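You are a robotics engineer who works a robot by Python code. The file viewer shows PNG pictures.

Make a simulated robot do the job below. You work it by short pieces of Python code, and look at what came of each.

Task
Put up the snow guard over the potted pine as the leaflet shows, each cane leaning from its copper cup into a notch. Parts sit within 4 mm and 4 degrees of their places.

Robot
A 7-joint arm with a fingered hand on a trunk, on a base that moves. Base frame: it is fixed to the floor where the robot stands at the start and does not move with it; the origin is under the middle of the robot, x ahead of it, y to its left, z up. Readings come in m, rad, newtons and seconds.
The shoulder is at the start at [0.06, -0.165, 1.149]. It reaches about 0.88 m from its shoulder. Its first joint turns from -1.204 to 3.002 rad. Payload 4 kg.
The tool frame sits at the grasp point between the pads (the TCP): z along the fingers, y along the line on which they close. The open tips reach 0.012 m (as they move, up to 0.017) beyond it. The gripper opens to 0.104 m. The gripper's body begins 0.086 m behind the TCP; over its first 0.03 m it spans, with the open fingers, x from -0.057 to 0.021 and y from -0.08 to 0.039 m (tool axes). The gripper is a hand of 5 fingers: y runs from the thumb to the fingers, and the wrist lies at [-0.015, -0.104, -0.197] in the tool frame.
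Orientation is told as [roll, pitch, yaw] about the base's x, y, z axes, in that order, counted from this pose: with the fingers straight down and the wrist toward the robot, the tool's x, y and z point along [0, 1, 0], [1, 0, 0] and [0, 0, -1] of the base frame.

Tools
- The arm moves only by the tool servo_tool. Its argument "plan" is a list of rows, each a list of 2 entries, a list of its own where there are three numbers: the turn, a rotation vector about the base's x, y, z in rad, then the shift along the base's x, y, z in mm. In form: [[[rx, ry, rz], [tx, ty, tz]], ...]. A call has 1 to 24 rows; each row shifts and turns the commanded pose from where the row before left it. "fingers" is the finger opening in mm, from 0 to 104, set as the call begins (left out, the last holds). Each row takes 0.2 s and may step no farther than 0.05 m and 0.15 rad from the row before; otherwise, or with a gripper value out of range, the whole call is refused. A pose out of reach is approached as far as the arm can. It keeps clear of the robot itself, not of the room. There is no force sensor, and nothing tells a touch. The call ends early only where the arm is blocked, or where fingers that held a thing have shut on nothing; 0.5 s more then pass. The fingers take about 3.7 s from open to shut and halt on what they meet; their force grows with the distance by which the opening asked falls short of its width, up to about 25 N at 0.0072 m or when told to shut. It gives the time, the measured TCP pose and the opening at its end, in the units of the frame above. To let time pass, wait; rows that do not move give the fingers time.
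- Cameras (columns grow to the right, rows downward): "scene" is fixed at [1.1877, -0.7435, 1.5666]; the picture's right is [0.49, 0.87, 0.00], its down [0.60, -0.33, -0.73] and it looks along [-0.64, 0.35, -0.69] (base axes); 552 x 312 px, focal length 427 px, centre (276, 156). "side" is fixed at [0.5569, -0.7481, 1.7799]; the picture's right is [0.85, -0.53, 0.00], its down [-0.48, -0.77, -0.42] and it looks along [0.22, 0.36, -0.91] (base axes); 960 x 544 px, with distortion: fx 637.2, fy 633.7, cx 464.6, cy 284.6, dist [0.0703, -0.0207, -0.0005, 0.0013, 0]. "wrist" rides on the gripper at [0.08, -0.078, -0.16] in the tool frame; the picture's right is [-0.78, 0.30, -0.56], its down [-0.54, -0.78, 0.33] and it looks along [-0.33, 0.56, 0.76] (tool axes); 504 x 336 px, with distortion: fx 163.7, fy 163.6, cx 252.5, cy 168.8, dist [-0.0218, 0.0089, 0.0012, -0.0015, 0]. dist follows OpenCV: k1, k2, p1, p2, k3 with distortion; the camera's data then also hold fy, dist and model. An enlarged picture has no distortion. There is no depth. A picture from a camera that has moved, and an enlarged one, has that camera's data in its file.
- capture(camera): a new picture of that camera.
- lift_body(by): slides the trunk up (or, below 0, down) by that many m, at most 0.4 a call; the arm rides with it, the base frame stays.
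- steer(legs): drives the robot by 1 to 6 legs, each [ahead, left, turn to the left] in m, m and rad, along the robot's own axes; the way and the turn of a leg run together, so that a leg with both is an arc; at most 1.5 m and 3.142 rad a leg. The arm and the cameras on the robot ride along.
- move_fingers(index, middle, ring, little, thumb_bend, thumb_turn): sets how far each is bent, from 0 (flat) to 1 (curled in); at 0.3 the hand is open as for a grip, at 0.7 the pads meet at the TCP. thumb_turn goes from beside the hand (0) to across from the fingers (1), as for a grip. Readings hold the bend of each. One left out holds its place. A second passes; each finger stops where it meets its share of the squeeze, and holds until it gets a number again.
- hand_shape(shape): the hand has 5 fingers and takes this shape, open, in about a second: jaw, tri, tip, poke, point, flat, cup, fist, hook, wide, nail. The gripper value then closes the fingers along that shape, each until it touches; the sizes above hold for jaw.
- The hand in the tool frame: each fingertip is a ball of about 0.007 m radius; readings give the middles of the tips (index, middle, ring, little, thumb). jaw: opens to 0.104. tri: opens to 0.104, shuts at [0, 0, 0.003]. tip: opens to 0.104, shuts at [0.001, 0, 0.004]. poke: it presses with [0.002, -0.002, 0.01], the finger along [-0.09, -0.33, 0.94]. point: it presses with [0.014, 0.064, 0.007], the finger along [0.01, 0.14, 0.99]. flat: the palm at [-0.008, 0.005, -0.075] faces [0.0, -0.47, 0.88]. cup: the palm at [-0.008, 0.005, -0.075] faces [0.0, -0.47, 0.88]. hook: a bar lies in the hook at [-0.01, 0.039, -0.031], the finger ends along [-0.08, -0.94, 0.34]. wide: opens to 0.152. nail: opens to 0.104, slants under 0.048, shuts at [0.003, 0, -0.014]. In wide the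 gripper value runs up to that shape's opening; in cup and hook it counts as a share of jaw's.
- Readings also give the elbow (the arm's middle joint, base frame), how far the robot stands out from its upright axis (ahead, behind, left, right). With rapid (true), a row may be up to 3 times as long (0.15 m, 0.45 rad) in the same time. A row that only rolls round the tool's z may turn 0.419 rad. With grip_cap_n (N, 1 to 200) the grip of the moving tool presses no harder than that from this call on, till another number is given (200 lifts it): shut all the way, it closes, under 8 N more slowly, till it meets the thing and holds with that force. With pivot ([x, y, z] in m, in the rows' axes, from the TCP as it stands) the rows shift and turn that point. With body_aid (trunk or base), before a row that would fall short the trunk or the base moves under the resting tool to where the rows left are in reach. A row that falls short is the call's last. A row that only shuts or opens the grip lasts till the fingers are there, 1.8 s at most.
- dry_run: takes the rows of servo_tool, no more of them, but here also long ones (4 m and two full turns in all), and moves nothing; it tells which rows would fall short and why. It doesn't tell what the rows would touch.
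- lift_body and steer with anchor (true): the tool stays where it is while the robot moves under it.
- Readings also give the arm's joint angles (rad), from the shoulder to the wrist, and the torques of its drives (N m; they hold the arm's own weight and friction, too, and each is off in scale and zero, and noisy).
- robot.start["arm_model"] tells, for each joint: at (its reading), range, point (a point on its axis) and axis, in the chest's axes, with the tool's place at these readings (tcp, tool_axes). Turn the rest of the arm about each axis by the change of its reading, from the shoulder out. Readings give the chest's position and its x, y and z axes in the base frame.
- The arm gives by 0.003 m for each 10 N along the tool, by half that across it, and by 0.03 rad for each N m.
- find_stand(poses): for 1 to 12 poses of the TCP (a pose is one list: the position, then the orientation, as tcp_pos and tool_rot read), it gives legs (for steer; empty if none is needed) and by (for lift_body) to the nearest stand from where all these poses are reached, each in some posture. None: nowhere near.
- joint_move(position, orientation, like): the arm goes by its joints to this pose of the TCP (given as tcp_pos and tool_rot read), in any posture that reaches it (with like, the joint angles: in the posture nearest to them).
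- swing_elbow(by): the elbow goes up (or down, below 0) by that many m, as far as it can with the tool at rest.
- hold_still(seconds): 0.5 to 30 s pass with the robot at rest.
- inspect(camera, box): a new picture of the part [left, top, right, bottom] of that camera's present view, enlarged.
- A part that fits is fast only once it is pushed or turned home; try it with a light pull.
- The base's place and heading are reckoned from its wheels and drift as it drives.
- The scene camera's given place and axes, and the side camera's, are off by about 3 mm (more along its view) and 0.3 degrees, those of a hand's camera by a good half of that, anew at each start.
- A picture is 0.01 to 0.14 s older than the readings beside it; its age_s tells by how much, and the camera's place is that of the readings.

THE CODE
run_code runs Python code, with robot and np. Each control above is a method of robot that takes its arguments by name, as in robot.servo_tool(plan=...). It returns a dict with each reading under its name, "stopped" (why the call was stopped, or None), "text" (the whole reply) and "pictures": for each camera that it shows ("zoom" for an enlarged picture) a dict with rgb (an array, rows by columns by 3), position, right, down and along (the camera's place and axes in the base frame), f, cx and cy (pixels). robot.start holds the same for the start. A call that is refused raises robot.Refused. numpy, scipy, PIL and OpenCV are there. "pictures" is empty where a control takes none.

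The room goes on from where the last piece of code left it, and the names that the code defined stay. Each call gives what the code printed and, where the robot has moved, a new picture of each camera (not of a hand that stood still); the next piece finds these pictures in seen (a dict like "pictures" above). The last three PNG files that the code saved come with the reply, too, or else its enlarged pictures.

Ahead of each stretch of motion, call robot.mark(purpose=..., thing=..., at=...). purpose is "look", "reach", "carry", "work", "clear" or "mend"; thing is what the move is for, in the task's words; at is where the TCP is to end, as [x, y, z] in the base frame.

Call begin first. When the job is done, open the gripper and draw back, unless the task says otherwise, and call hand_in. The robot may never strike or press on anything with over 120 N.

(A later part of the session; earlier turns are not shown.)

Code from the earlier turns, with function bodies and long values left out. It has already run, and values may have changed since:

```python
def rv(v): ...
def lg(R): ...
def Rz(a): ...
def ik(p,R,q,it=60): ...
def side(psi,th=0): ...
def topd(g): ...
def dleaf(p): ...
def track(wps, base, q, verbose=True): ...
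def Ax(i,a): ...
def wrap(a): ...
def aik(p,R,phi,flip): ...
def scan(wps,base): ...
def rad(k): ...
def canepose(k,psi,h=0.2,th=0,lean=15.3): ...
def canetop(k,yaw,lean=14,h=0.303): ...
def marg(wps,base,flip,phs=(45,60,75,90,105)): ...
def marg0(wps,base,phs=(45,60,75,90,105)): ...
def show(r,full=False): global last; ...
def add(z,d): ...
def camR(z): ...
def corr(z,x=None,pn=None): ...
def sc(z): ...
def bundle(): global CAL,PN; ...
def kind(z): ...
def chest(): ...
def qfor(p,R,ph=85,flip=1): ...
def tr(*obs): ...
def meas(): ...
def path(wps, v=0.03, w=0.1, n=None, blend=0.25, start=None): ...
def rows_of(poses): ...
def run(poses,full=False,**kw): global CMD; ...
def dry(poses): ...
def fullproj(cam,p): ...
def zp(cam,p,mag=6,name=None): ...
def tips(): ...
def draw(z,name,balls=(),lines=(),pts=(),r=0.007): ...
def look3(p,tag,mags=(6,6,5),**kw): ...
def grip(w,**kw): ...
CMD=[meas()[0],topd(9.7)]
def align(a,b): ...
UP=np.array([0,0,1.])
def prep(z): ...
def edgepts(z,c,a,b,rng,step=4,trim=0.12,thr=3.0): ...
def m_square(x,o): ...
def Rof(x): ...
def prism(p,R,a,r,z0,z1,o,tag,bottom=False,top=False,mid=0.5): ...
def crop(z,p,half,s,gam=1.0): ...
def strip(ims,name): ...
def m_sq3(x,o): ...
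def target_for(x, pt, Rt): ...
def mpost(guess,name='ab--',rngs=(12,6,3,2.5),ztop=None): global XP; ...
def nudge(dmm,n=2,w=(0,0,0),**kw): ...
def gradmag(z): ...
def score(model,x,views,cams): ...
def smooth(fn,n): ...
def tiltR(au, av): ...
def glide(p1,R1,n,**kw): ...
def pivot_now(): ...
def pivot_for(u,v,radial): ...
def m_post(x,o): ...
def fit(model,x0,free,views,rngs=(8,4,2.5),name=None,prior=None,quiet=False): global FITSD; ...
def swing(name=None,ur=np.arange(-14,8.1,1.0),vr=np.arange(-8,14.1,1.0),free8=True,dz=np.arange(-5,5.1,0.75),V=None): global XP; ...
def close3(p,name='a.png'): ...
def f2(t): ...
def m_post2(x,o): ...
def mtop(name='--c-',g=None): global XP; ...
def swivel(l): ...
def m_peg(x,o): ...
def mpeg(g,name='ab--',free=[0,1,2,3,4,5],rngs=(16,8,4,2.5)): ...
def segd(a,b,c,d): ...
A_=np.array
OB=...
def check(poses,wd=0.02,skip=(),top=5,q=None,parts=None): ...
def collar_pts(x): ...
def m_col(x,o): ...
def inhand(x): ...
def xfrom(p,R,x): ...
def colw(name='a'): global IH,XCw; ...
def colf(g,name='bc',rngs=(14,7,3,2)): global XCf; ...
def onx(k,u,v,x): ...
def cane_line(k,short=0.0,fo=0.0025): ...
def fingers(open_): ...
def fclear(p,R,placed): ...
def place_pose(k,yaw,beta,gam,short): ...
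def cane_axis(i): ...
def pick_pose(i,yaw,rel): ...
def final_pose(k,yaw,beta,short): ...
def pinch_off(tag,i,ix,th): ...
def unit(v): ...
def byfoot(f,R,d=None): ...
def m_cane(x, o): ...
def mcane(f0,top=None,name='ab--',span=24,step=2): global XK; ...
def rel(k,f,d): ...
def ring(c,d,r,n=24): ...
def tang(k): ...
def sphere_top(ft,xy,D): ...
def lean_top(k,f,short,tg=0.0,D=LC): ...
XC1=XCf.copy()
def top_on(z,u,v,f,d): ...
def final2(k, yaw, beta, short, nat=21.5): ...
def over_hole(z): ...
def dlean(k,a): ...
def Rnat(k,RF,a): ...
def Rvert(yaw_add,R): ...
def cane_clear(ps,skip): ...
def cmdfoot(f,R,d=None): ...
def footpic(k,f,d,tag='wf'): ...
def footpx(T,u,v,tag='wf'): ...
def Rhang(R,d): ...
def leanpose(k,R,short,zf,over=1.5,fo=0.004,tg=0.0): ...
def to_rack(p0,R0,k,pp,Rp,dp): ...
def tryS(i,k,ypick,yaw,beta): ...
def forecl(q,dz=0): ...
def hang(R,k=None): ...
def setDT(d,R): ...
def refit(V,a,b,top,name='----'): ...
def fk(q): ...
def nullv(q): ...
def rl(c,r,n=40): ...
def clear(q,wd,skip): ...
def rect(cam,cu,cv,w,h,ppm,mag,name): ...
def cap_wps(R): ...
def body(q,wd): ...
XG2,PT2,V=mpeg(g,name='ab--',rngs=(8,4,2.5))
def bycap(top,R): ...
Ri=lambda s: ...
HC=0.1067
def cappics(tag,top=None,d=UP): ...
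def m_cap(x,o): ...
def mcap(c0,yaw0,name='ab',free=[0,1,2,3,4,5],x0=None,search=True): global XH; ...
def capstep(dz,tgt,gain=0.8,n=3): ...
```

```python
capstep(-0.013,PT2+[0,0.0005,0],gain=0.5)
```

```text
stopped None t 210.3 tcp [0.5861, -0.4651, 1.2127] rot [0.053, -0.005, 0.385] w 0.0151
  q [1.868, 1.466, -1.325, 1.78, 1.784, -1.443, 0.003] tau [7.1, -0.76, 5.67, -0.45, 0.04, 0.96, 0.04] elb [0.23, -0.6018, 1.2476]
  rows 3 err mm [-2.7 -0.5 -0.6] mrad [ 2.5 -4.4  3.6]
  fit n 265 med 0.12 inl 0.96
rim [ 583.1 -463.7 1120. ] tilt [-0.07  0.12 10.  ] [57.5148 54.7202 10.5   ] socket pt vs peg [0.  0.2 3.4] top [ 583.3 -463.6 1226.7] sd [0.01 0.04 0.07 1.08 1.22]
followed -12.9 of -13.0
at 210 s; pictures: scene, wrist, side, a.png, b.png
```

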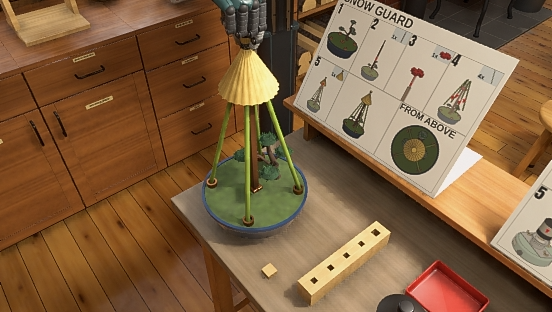

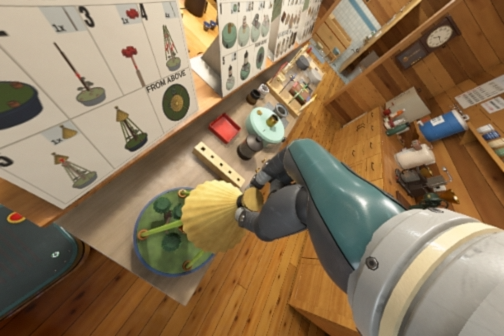

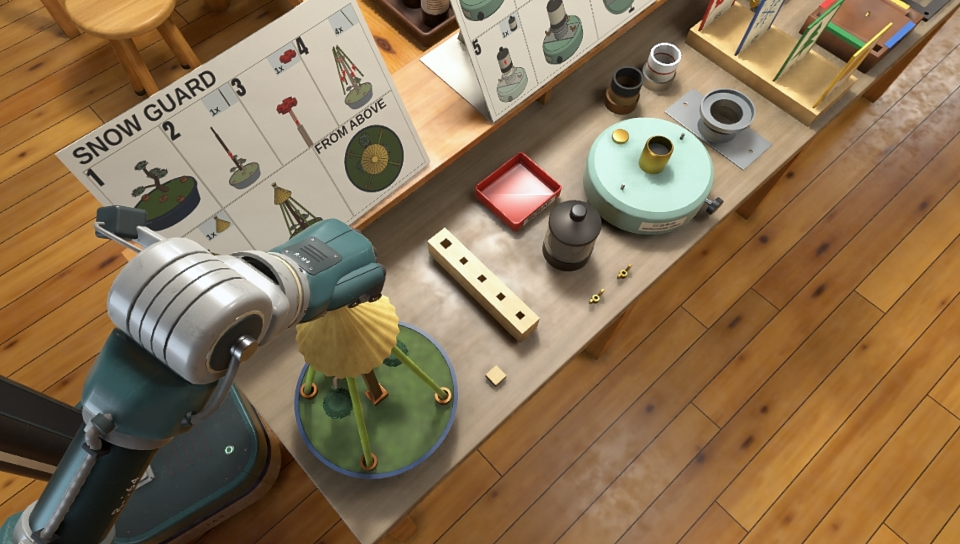

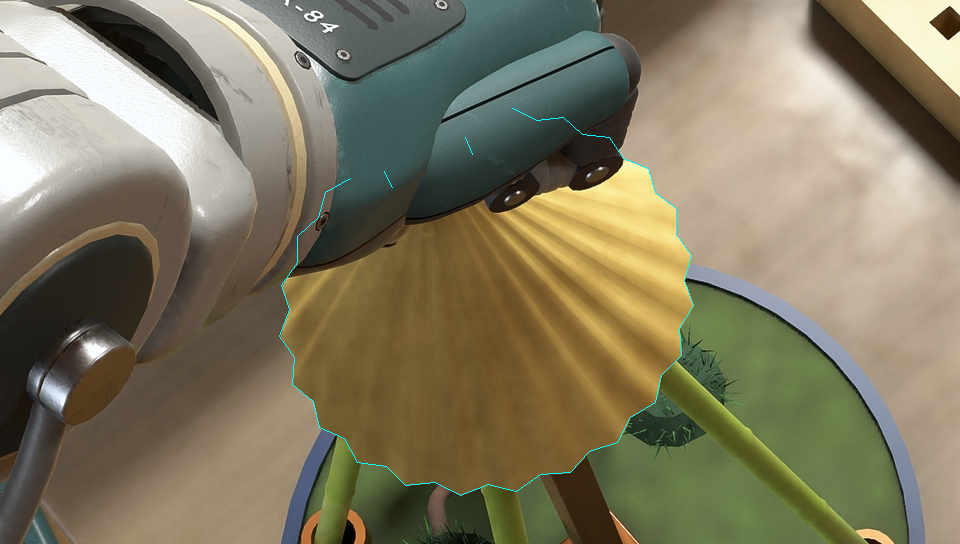

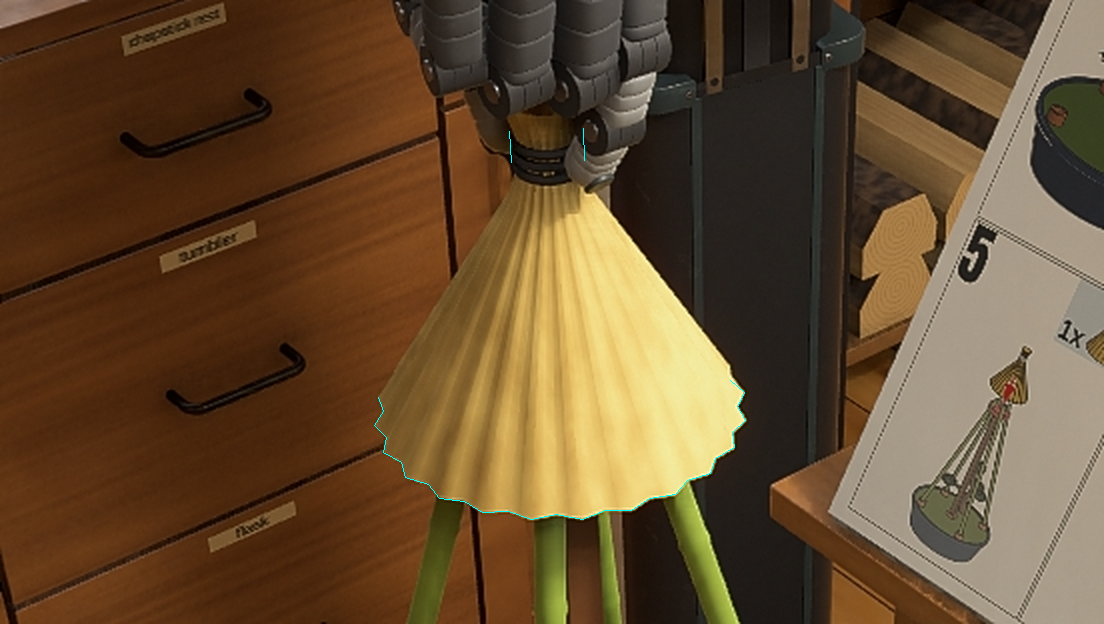

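```python
capstep(-0.009,PT2,gain=0.0)
```

```text
stopped None t 211.4 tcp [0.5869, -0.4638, 1.2035] rot [0.053, -0.005, 0.385] w 0.0151
  q [1.85, 1.48, -1.332, 1.796, 1.78, -1.417, -0.002] tau [7.09, -1.23, 5.69, -0.98, -0.01, 0.95, -0.02] elb [0.2248, -0.6016, 1.2476]
  rows 3 err mm [-1.9  0.8 -0.8] mrad [ 2.5 -4.4  3.6]
  fit n 276 med 0.12 inl 0.92
rim [ 582.8 -463.6 1110.5] tilt [0.16 0.2  9.29] [57.5148 54.7202 10.5   ] socket pt vs peg [-0.2  0.1 -6.1] top [ 583.1 -463.9 1217.2] sd [0.02 0.04 0.08 1.01 1.28]
followed -9.5 of -9.0
at 211 s; pictures: scene, wrist, side, a.png, b.png
```

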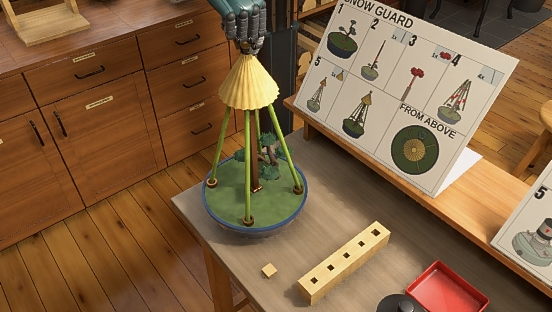

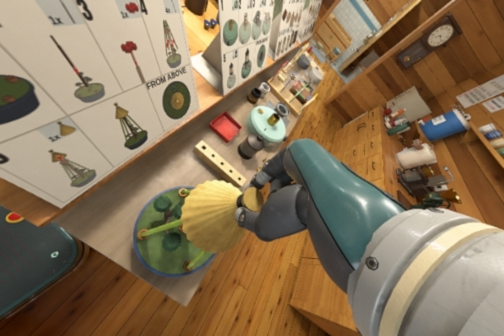

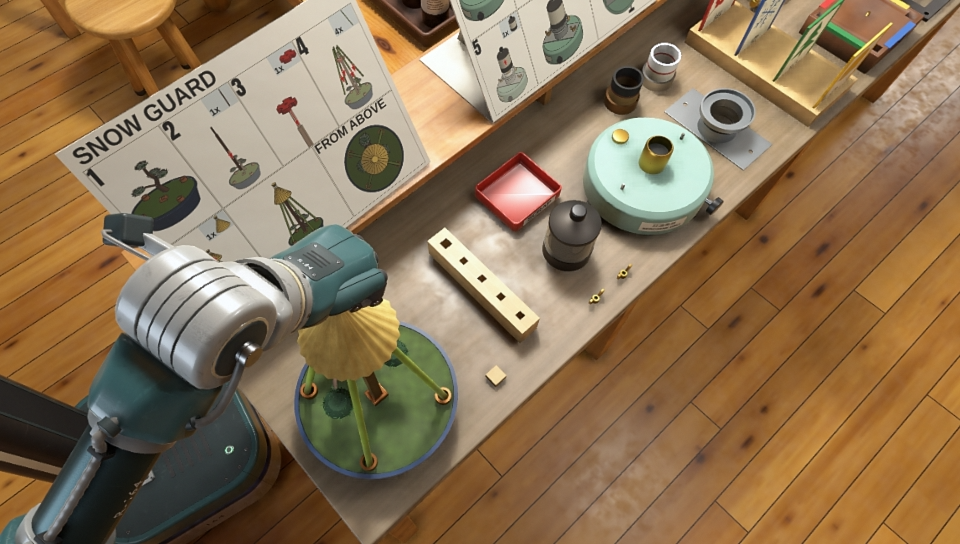

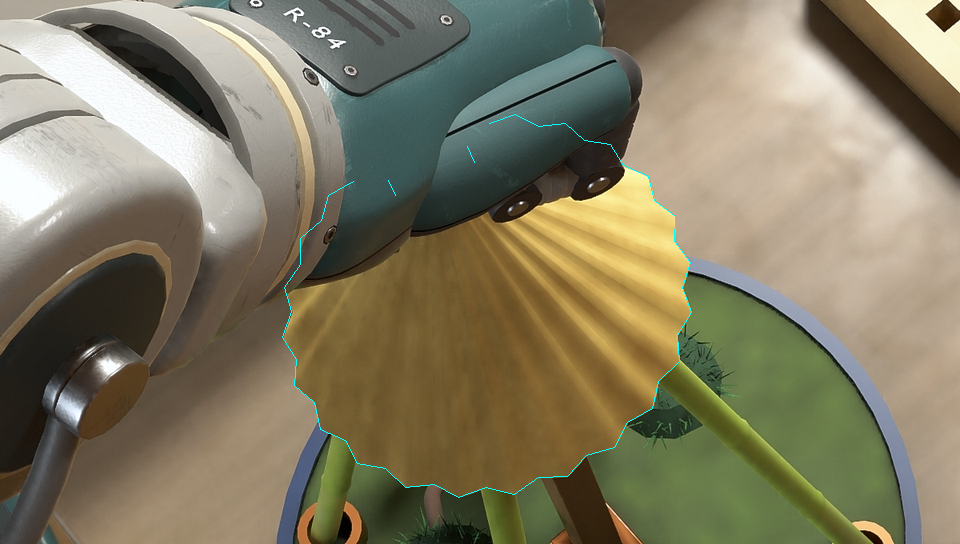

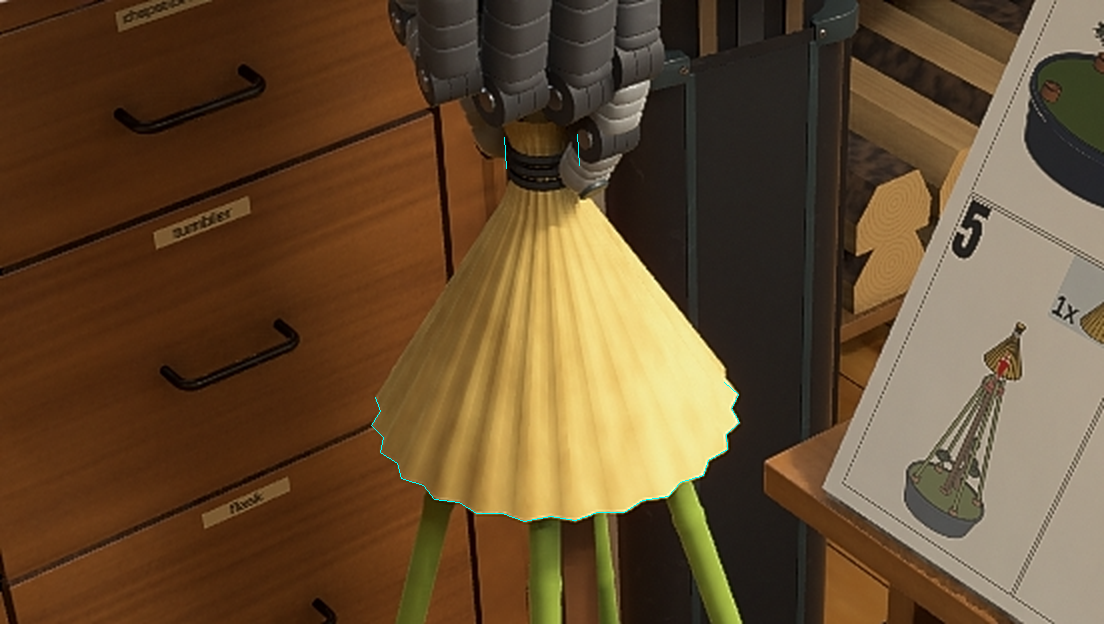

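```python
robot.mark(purpose='work',thing='straw cap',at=list(map(float,CMD[0]-[0,0,0.002])))
z0=XH[2];nudge((0,0,-2),2)
dc,V=mcap(XH[:3]-[0,0,0.001],0,x0=XH);print((XH[2]-z0)*1000)
```

```text
stopped None t 212.0 tcp [0.5867, -0.4636, 1.2032] rot [0.053, -0.006, 0.385] w 0.0152
  q [1.848, 1.48, -1.332, 1.798, 1.78, -1.415, -0.002] tau [6.38, -0.44, 5.38, -0.84, 0.06, 0.66, -0.04] elb [0.2248, -0.6016, 1.2476]
  rows 2 err mm [-2.1  1.   0.9] mrad [ 2.8 -5.3  3.6]
  fit n 266 med 0.13 inl 0.95
rim [ 582.9 -463.1 1110.3] tilt [0.22 0.18 9.27] [57.5148 54.7202 10.5   ] socket pt vs peg [-0.1  0.5 -6.3] top [ 583.3 -463.5 1217. ] sd [0.02 0.03 0.08 1.08 1.28]
-0.2687600102331267
at 212 s; pictures: scene, wrist, side, a.png, b.png
```

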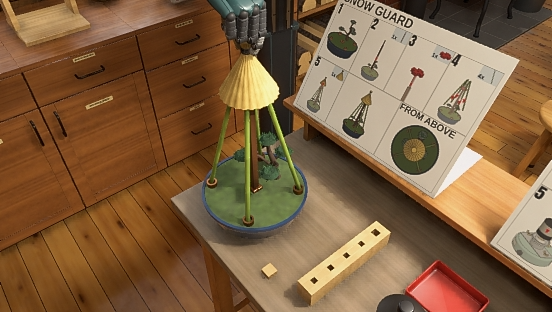

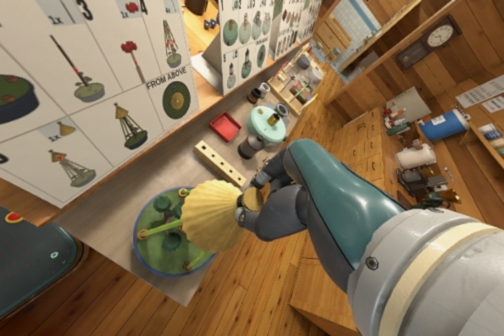

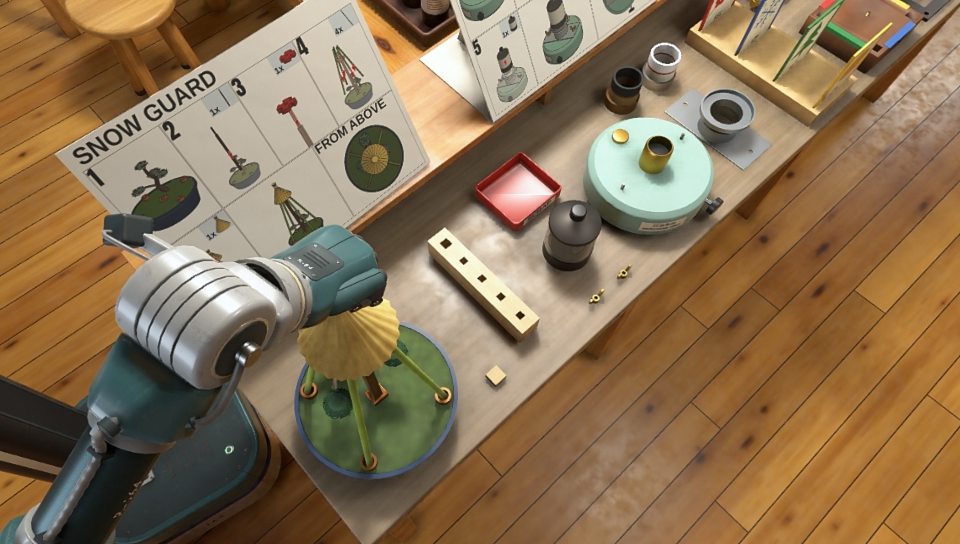

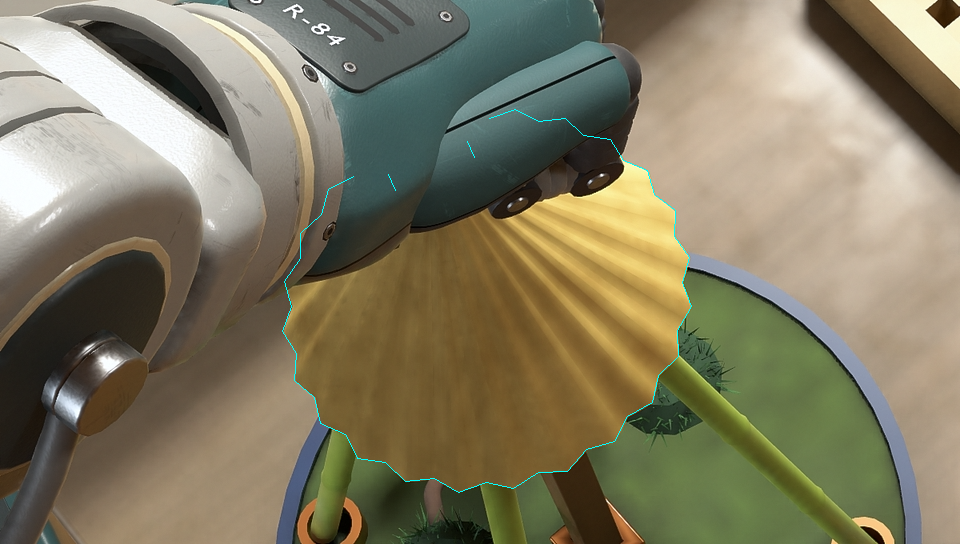

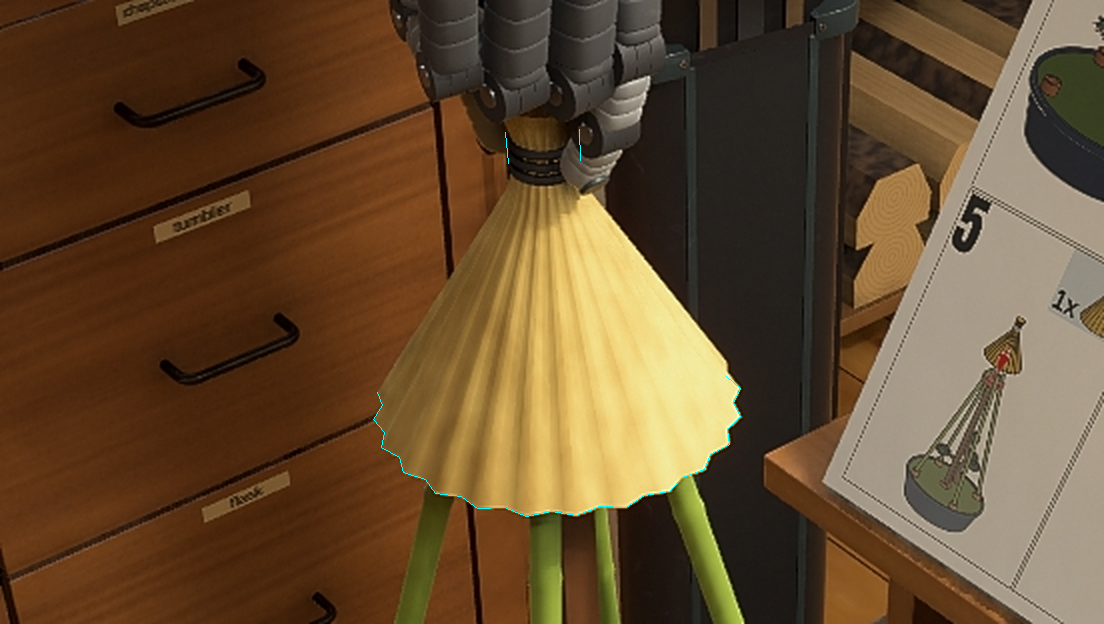

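```python
def m_shaft(x,o):
    return prism(x[:3],Rof(x),x[6],x[7],0.045,0.235 if o[0]>1 else 0.11,o,'b')
def mshaft(name='----'):
    V=[zp('side',A_([0.583,-0.461,0.89]),6),zp('scene',A_([0.583,-0.461,1.0]),5),zp('scene',A_([0.583,-0.461,0.89]),5)]
    x=fit(m_shaft,XG2,[3,4],V,rngs=(6,4,2.5),name=name[:3]);print('peg top now',((x[:3]+Rof(x)@[0,0,x[9]])*1000).round(1),FITSD*373)
mshaft()
robot.mark(purpose='work',thing='straw cap',at=list(map(float,CMD[0]+[-0.0003,0.0024,0.0004])))
nudge((-0.3,2.4,0.4),2)
dc,V=mcap(XH[:3]+[0,0.002,0],0,x0=XH,name='-b');mshaft('ac-')
```

```text
fit n 283 med 0.3 inl 0.91
peg top now [ 583.  -463.1 1181.6] [0.099  0.1082]
stopped None t 212.7 tcp [0.5877, -0.4619, 1.2031] rot [0.053, -0.006, 0.385] w 0.0152
  q [1.847, 1.478, -1.332, 1.801, 1.778, -1.414, 0.005] tau [6.18, -1.03, 5.17, -0.4, -0.06, 0.68, 0.02] elb [0.2283, -0.6031, 1.2457]
  rows 2 err mm [-0.8  0.3  0.4] mrad [ 2.8 -5.3  3.6]
  fit n 267 med 0.12 inl 0.96
rim [ 583.3 -461.2 1110.3] tilt [0.   0.27 9.24] [57.5148 54.7202 10.5   ] socket pt vs peg [ 0.4  2.6 -6.3] top [ 583.8 -461.2 1217. ] sd [0.02 0.03 0.07 1.03 1.24]
  fit n 291 med 0.28 inl 0.89
peg top now [ 583.4 -460.9 1181.6] [0.0984 0.1091]
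at 213 s; pictures: scene, wrist, side, b.png, a.png, c.png
```

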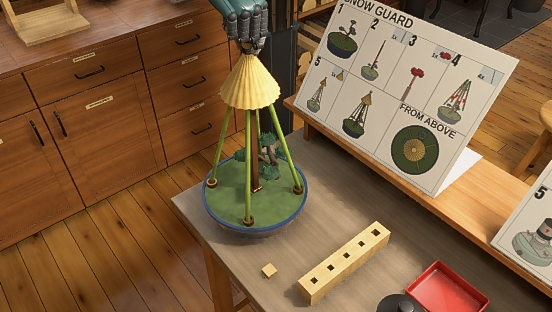

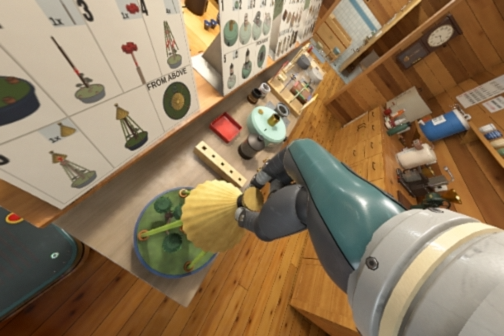

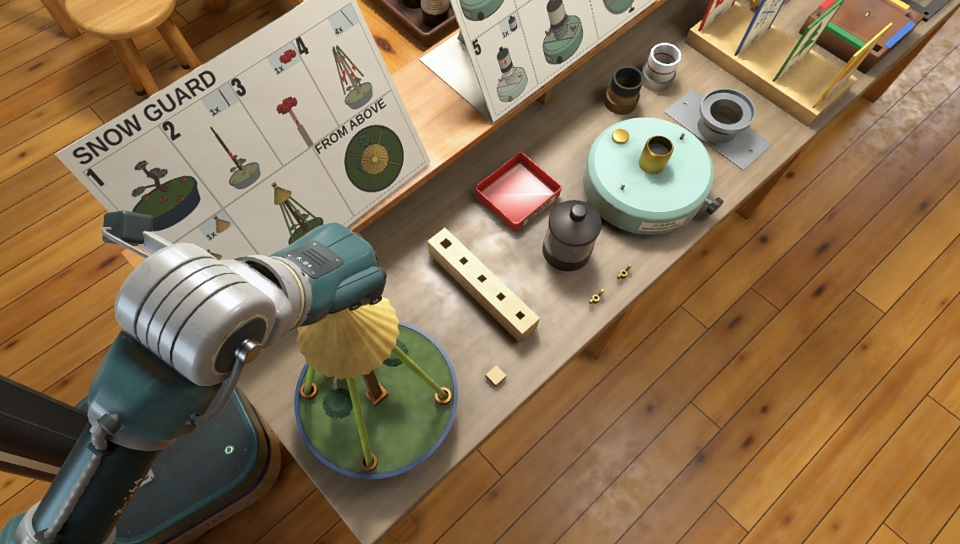

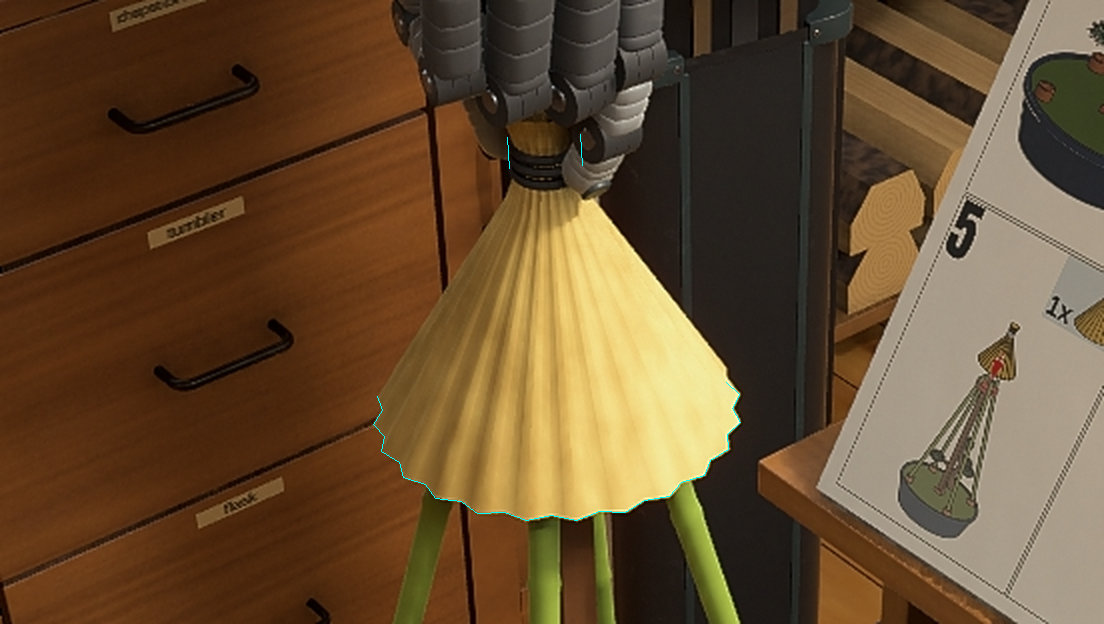

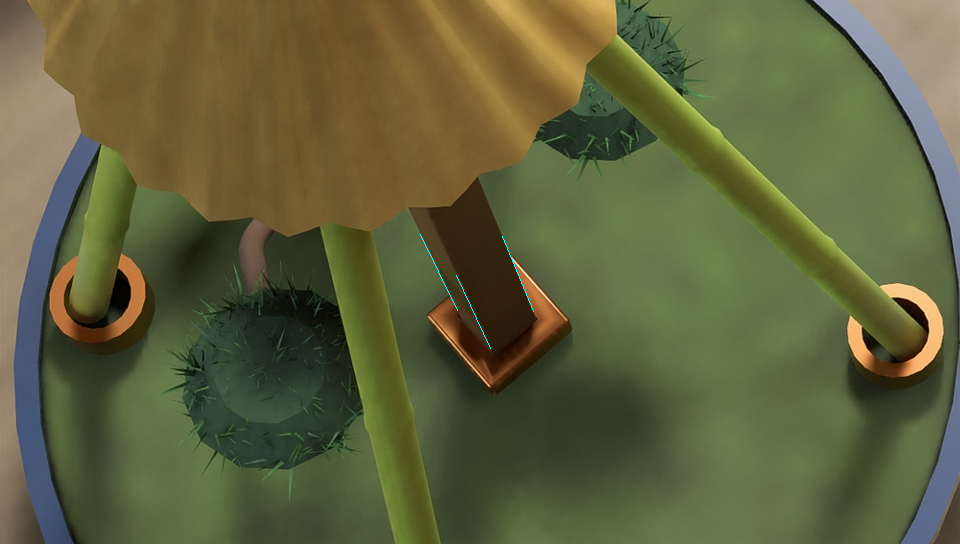

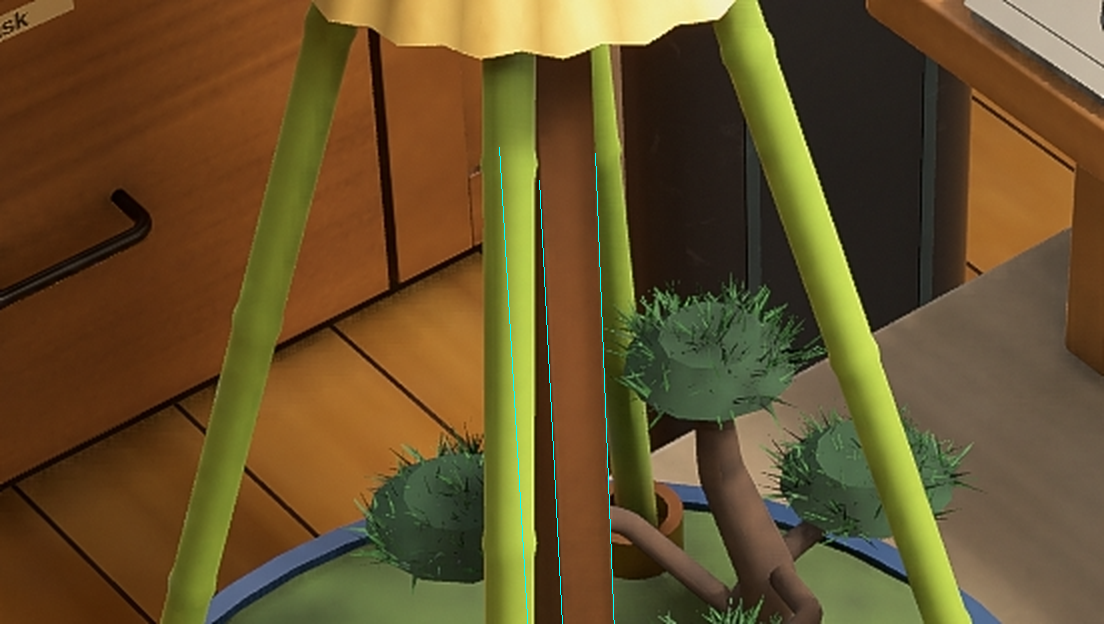

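```python
pE_=A_([0.47,-0.40,1.29])
robot.mark(purpose='clear',thing='straw cap',at=list(map(float,pE_)))
grip(50)
dc,V=mcap(XH[:3],0,x0=XH,name='-b');mshaft()
pa,Ra=CMD[0].copy(),CMD[1].copy()
ps=path([(pa+[0,0,0.055],Ra),(pE_,Ra)],v=0.02,blend=0.35)
OB['capset']=(XH[:3]+[0,0,0.08],XH[:3]+[0,0,0.095],0.014)
check(ps[3:],wd=0.05,skip=('cap','cap2'));t=dry(ps)
```

```text
stopped None t 214.6 tcp [0.5874, -0.4611, 1.202] rot [0.053, -0.005, 0.385] w 0.0499
  q [1.847, 1.478, -1.332, 1.803, 1.778, -1.414, 0.005] tau [7.46, -0.89, 5.84, -0.73, 0.02, 0.87, 0.03] elb [0.2283, -0.6031, 1.2457]
  tips [[0.0009, 0.0318, 0.0034], [-0.0088, -0.0031, -0.0474], [-0.0246, -0.0061, -0.0566], [-0.0361, -0.0078, -0.062], [0.0001, -0.0326, 0.0036]] bend [0.5, 0.93, 0.96, 0.96, 0.51, 1.0] base [0.1196, -0.0983, -0.002] chest [0.1232, -0.1044, 1.228] [[1.0, -0.0018, -0.0015], [0.0018, 1.0, 0.004], [0.0015, -0.004, 1.0]]
  rows 1 err mm [-1.1  1.1 -0.7] mrad [ 2.5 -4.4  3.6]
  fit n 263 med 0.11 inl 0.97
rim [ 582.7 -460.8 1110.3] tilt [-0.08 -0.05  9.28] [57.5148 54.7202 10.5   ] socket pt vs peg [-0.6  3.1 -6.3] top [ 582.6 -460.6 1217. ] sd [0.02 0.03 0.08 1.05 1.27]
  fit n 294 med 0.27 inl 0.89
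peg top now [ 582.4 -460.4 1181.6] [0.0971 0.107 ]
rows 9 margin (0.29, 6, 7) q end [ 2.08  1.51 -1.15  2.03  1.95 -1.72  0.31] elbow [ 0.229 -0.611  1.276]
[((0.033, 0), ('thumb', 'capset')), ((0.036, 0), ('index', 'capset')), ((0.057, 0), ('thumb', 'post')), ((0.06, 0), ('index', 'post')), ((0.078, 0), ('knuck', 'capset'))]
12 every row is in reach
at 215 s; pictures: scene, wrist, side, b.png
```

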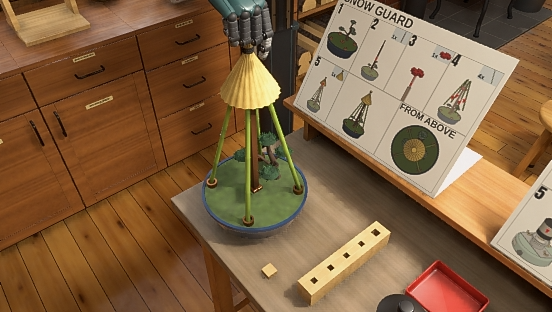

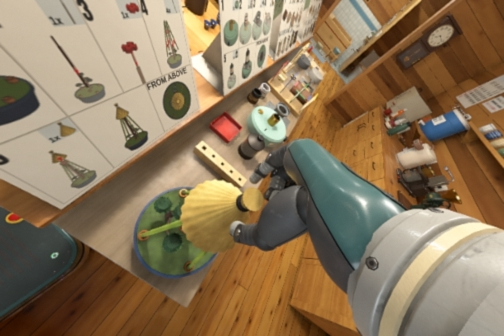

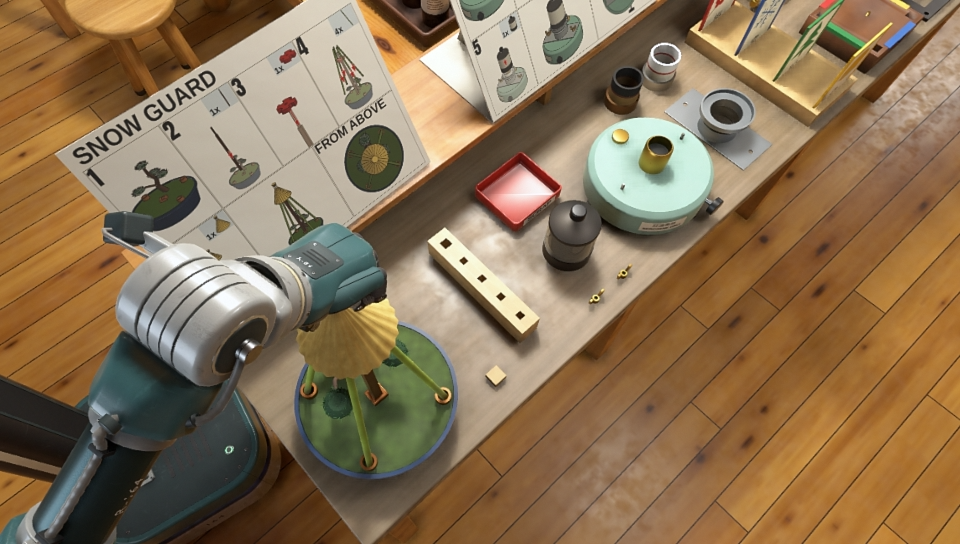

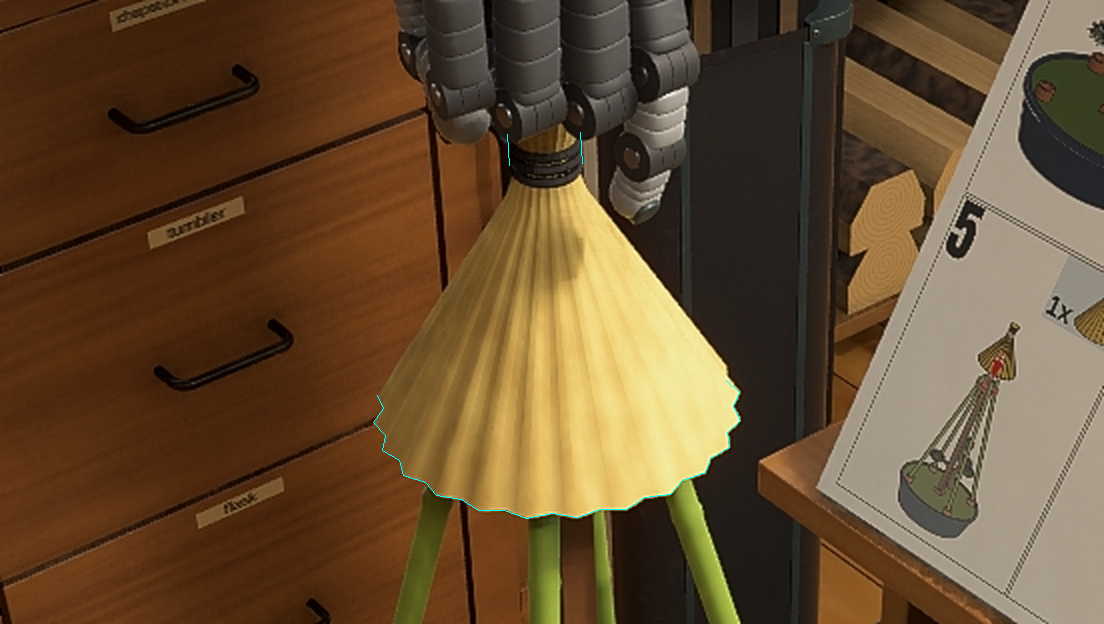

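```python
pE_=A_([0.50,-0.34,1.29])
ps=path([(pa+[0,0,0.055],Ra),(pE_,Ra)],v=0.02,blend=0.35)
check(ps[3:],wd=0.05,skip=('cap','cap2'));t=dry(ps)
if 'every row' in t:
    robot.mark(purpose='clear',thing='straw cap',at=list(map(float,pE_)))
    run(ps,1)
dc,V=mcap(XH[:3],0,x0=XH,name='--');mshaft()
COLC=XC1[:3].copy()
for k in 'NESW':
    f0,d0=cane_line(k,0,0.0045);f0[2]=0.8403
    V=[zp('side',f0+d0*0.06,5),zp('scene',f0+d0*0.06,4),zp('scene',f0+d0*0.18,4)]
    try:
        X=fit(m_cane,np.r_[f0,lg(align(UP,d0))[:2],0,0.22],[0,1,3,4],V,rngs=(10,6,3),prior=np.r_[[0.002]*3,0.01,0.01,1,1]);rel(k,X[:3],rv([X[3],X[4],0])@UP)
    except Exception as e: print(k,e)
draw(zp('scene',A_([0.583,-0.461,1.01]),1.45),'a.png');draw(zp('side',A_([0.583,-0.461,1.0]),2.6),'b.png');draw(zp('wrist',A_([0.583,-0.461,1.0]),2),'c.png')
```

```text
rows 10 margin (0.35, 6, 9) q end [ 2.06  1.35 -1.18  2.07  1.89 -1.65  0.48] elbow [ 0.278 -0.595  1.3  ]
[((0.031, 0), ('thumb', 'capset')), ((0.037, 0), ('index', 'capset')), ((0.056, 0), ('thumb', 'post')), ((0.061, 0), ('index', 'post')), ((0.078, 0), ('knuck', 'capset'))]
13 every row is in reach
stopped None t 217.6 tcp [0.4977, -0.3396, 1.2906] rot [0.05, -0.005, 0.385] w 0.0499
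  q [2.084, 1.344, -1.194, 2.077, 1.892, -1.649, 0.492] tau [6.63, -2.54, 3.93, -3.12, -0.22, 0.74, 0.03] elb [0.2558, -0.593, 1.2813]
  tips [[0.0009, 0.0318, 0.0034], [-0.0088, -0.0031, -0.0474], [-0.0249, -0.007, -0.0555], [-0.0361, -0.0078, -0.062], [0.0001, -0.0326, 0.0036]] bend [0.5, 0.93, 0.95, 0.96, 0.51, 1.0] base [0.1196, -0.0983, -0.002] chest [0.1208, -0.1039, 1.2286] [[1.0, -0.0018, -0.0013], [0.0018, 1.0, 0.0034], [0.0013, -0.0034, 1.0]]
  rows 13 err mm [-2.3  0.4  0.6] mrad [-0.3 -5.5  3.6]
  fit n 317 med 0.11 inl 0.98
rim [ 582.7 -460.8 1110.4] tilt [0.02 0.02 9.28] [57.5148 54.7202 10.5   ] socket pt vs peg [-0.5  3.  -6.2] top [ 582.7 -460.8 1217.1] sd [0.01 0.03 0.06 0.75 0.62]
  fit n 294 med 0.29 inl 0.89
peg top now [ 582.4 -460.4 1181.6] [0.0969 0.1071]
  fit n 264 med 0.37 inl 0.91
N foot radial 3.6 tang 3.3 over soil -0.7 | lean 15.22 side -0.88 | at collar: short 0.3 tang -1.8
  fit n 384 med 0.39 inl 0.79
E foot radial 4.7 tang -1.0 over soil -0.7 | lean 15.54 side 0.21 | at collar: short -0.2 tang 0.5
  fit n 380 med 0.39 inl 0.79
S foot radial 4.7 tang 2.0 over soil -0.7 | lean 15.38 side -0.35 | at collar: short -0.2 tang 0.6
  fit n 201 med 0.66 inl 0.57
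W foot radial 5.4 tang 0.1 over soil -0.7 | lean 15.50 side -0.17 | at collar: short -0.3 tang -1.3
at 218 s; pictures: scene, wrist, side, a.png, b.png, c.png
```

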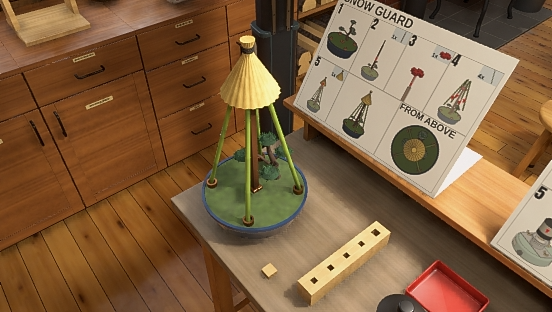

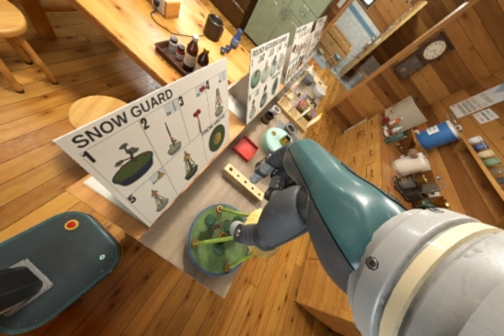

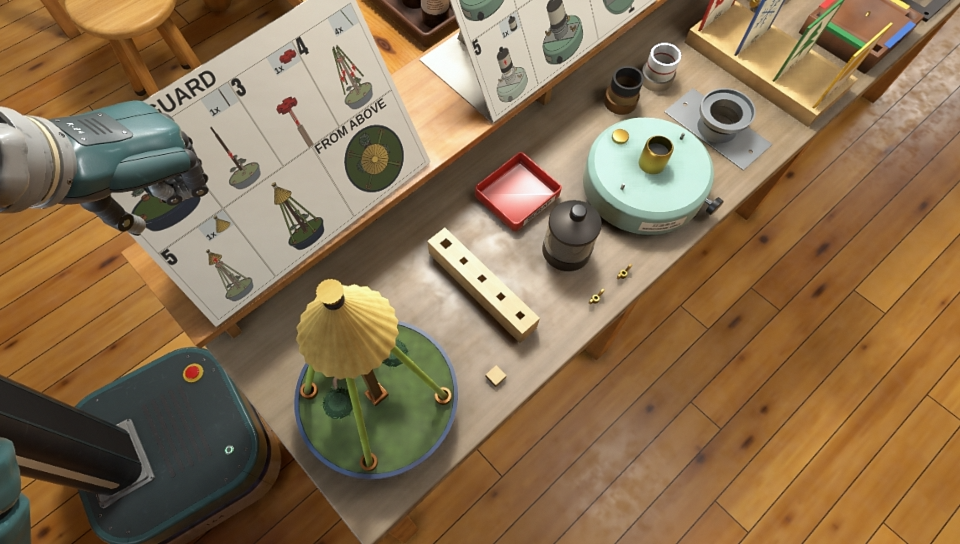

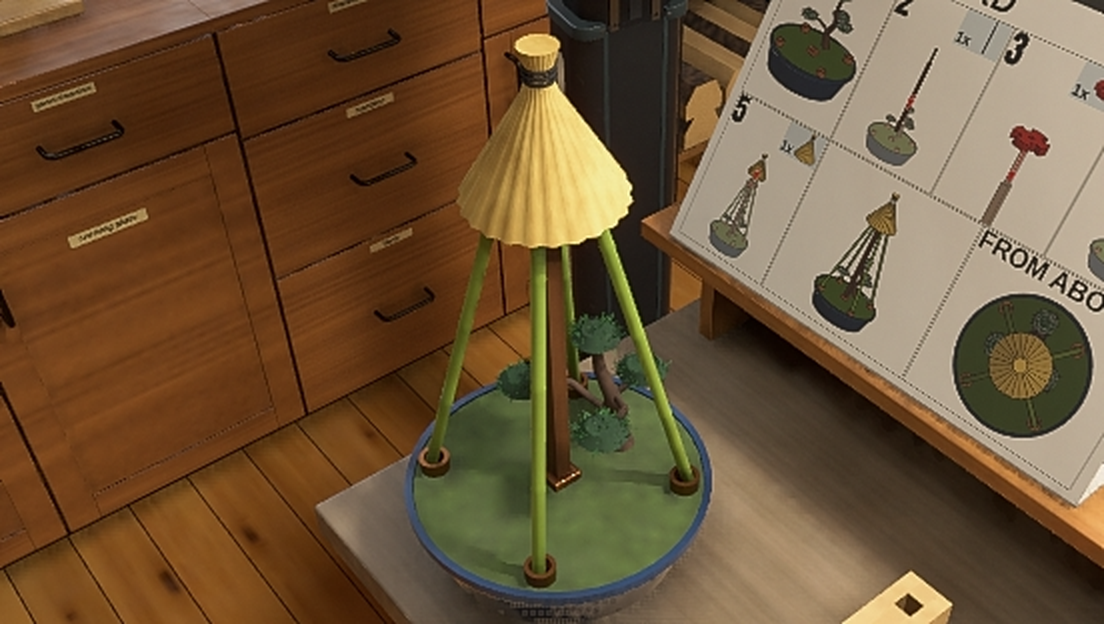

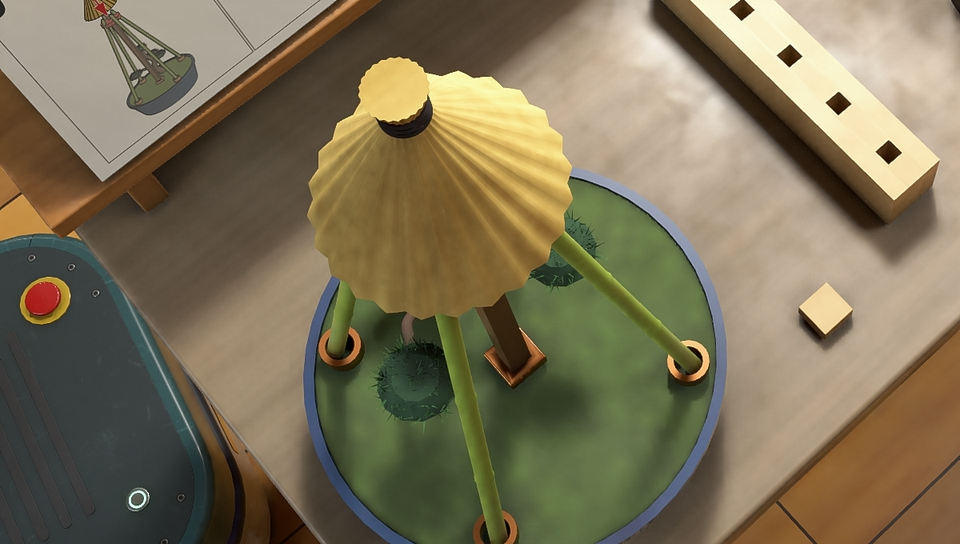

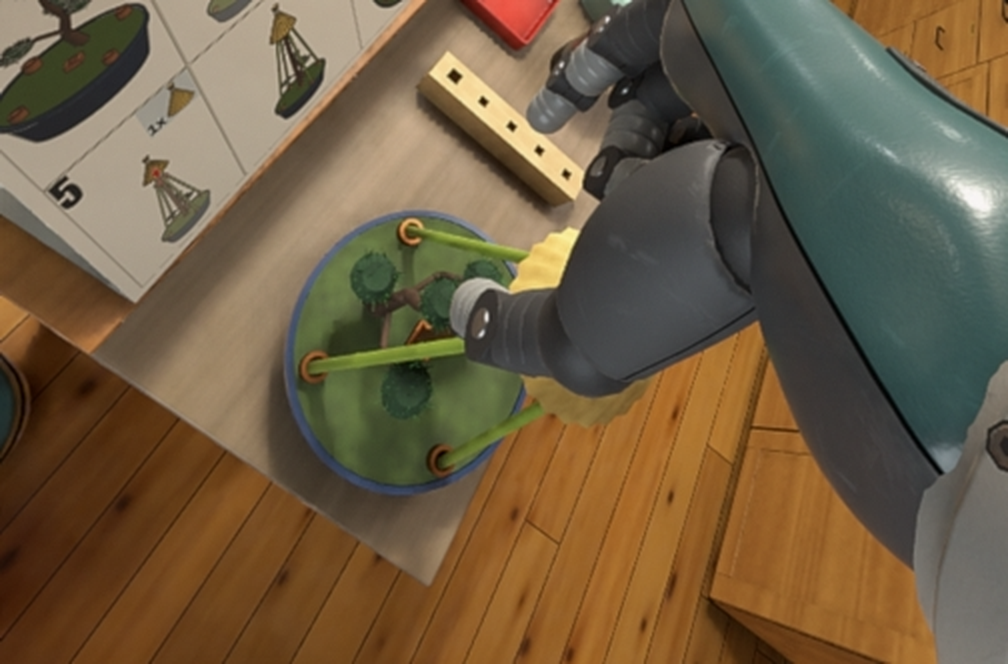

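Request:
hand_in()

```text
Handed in.
```

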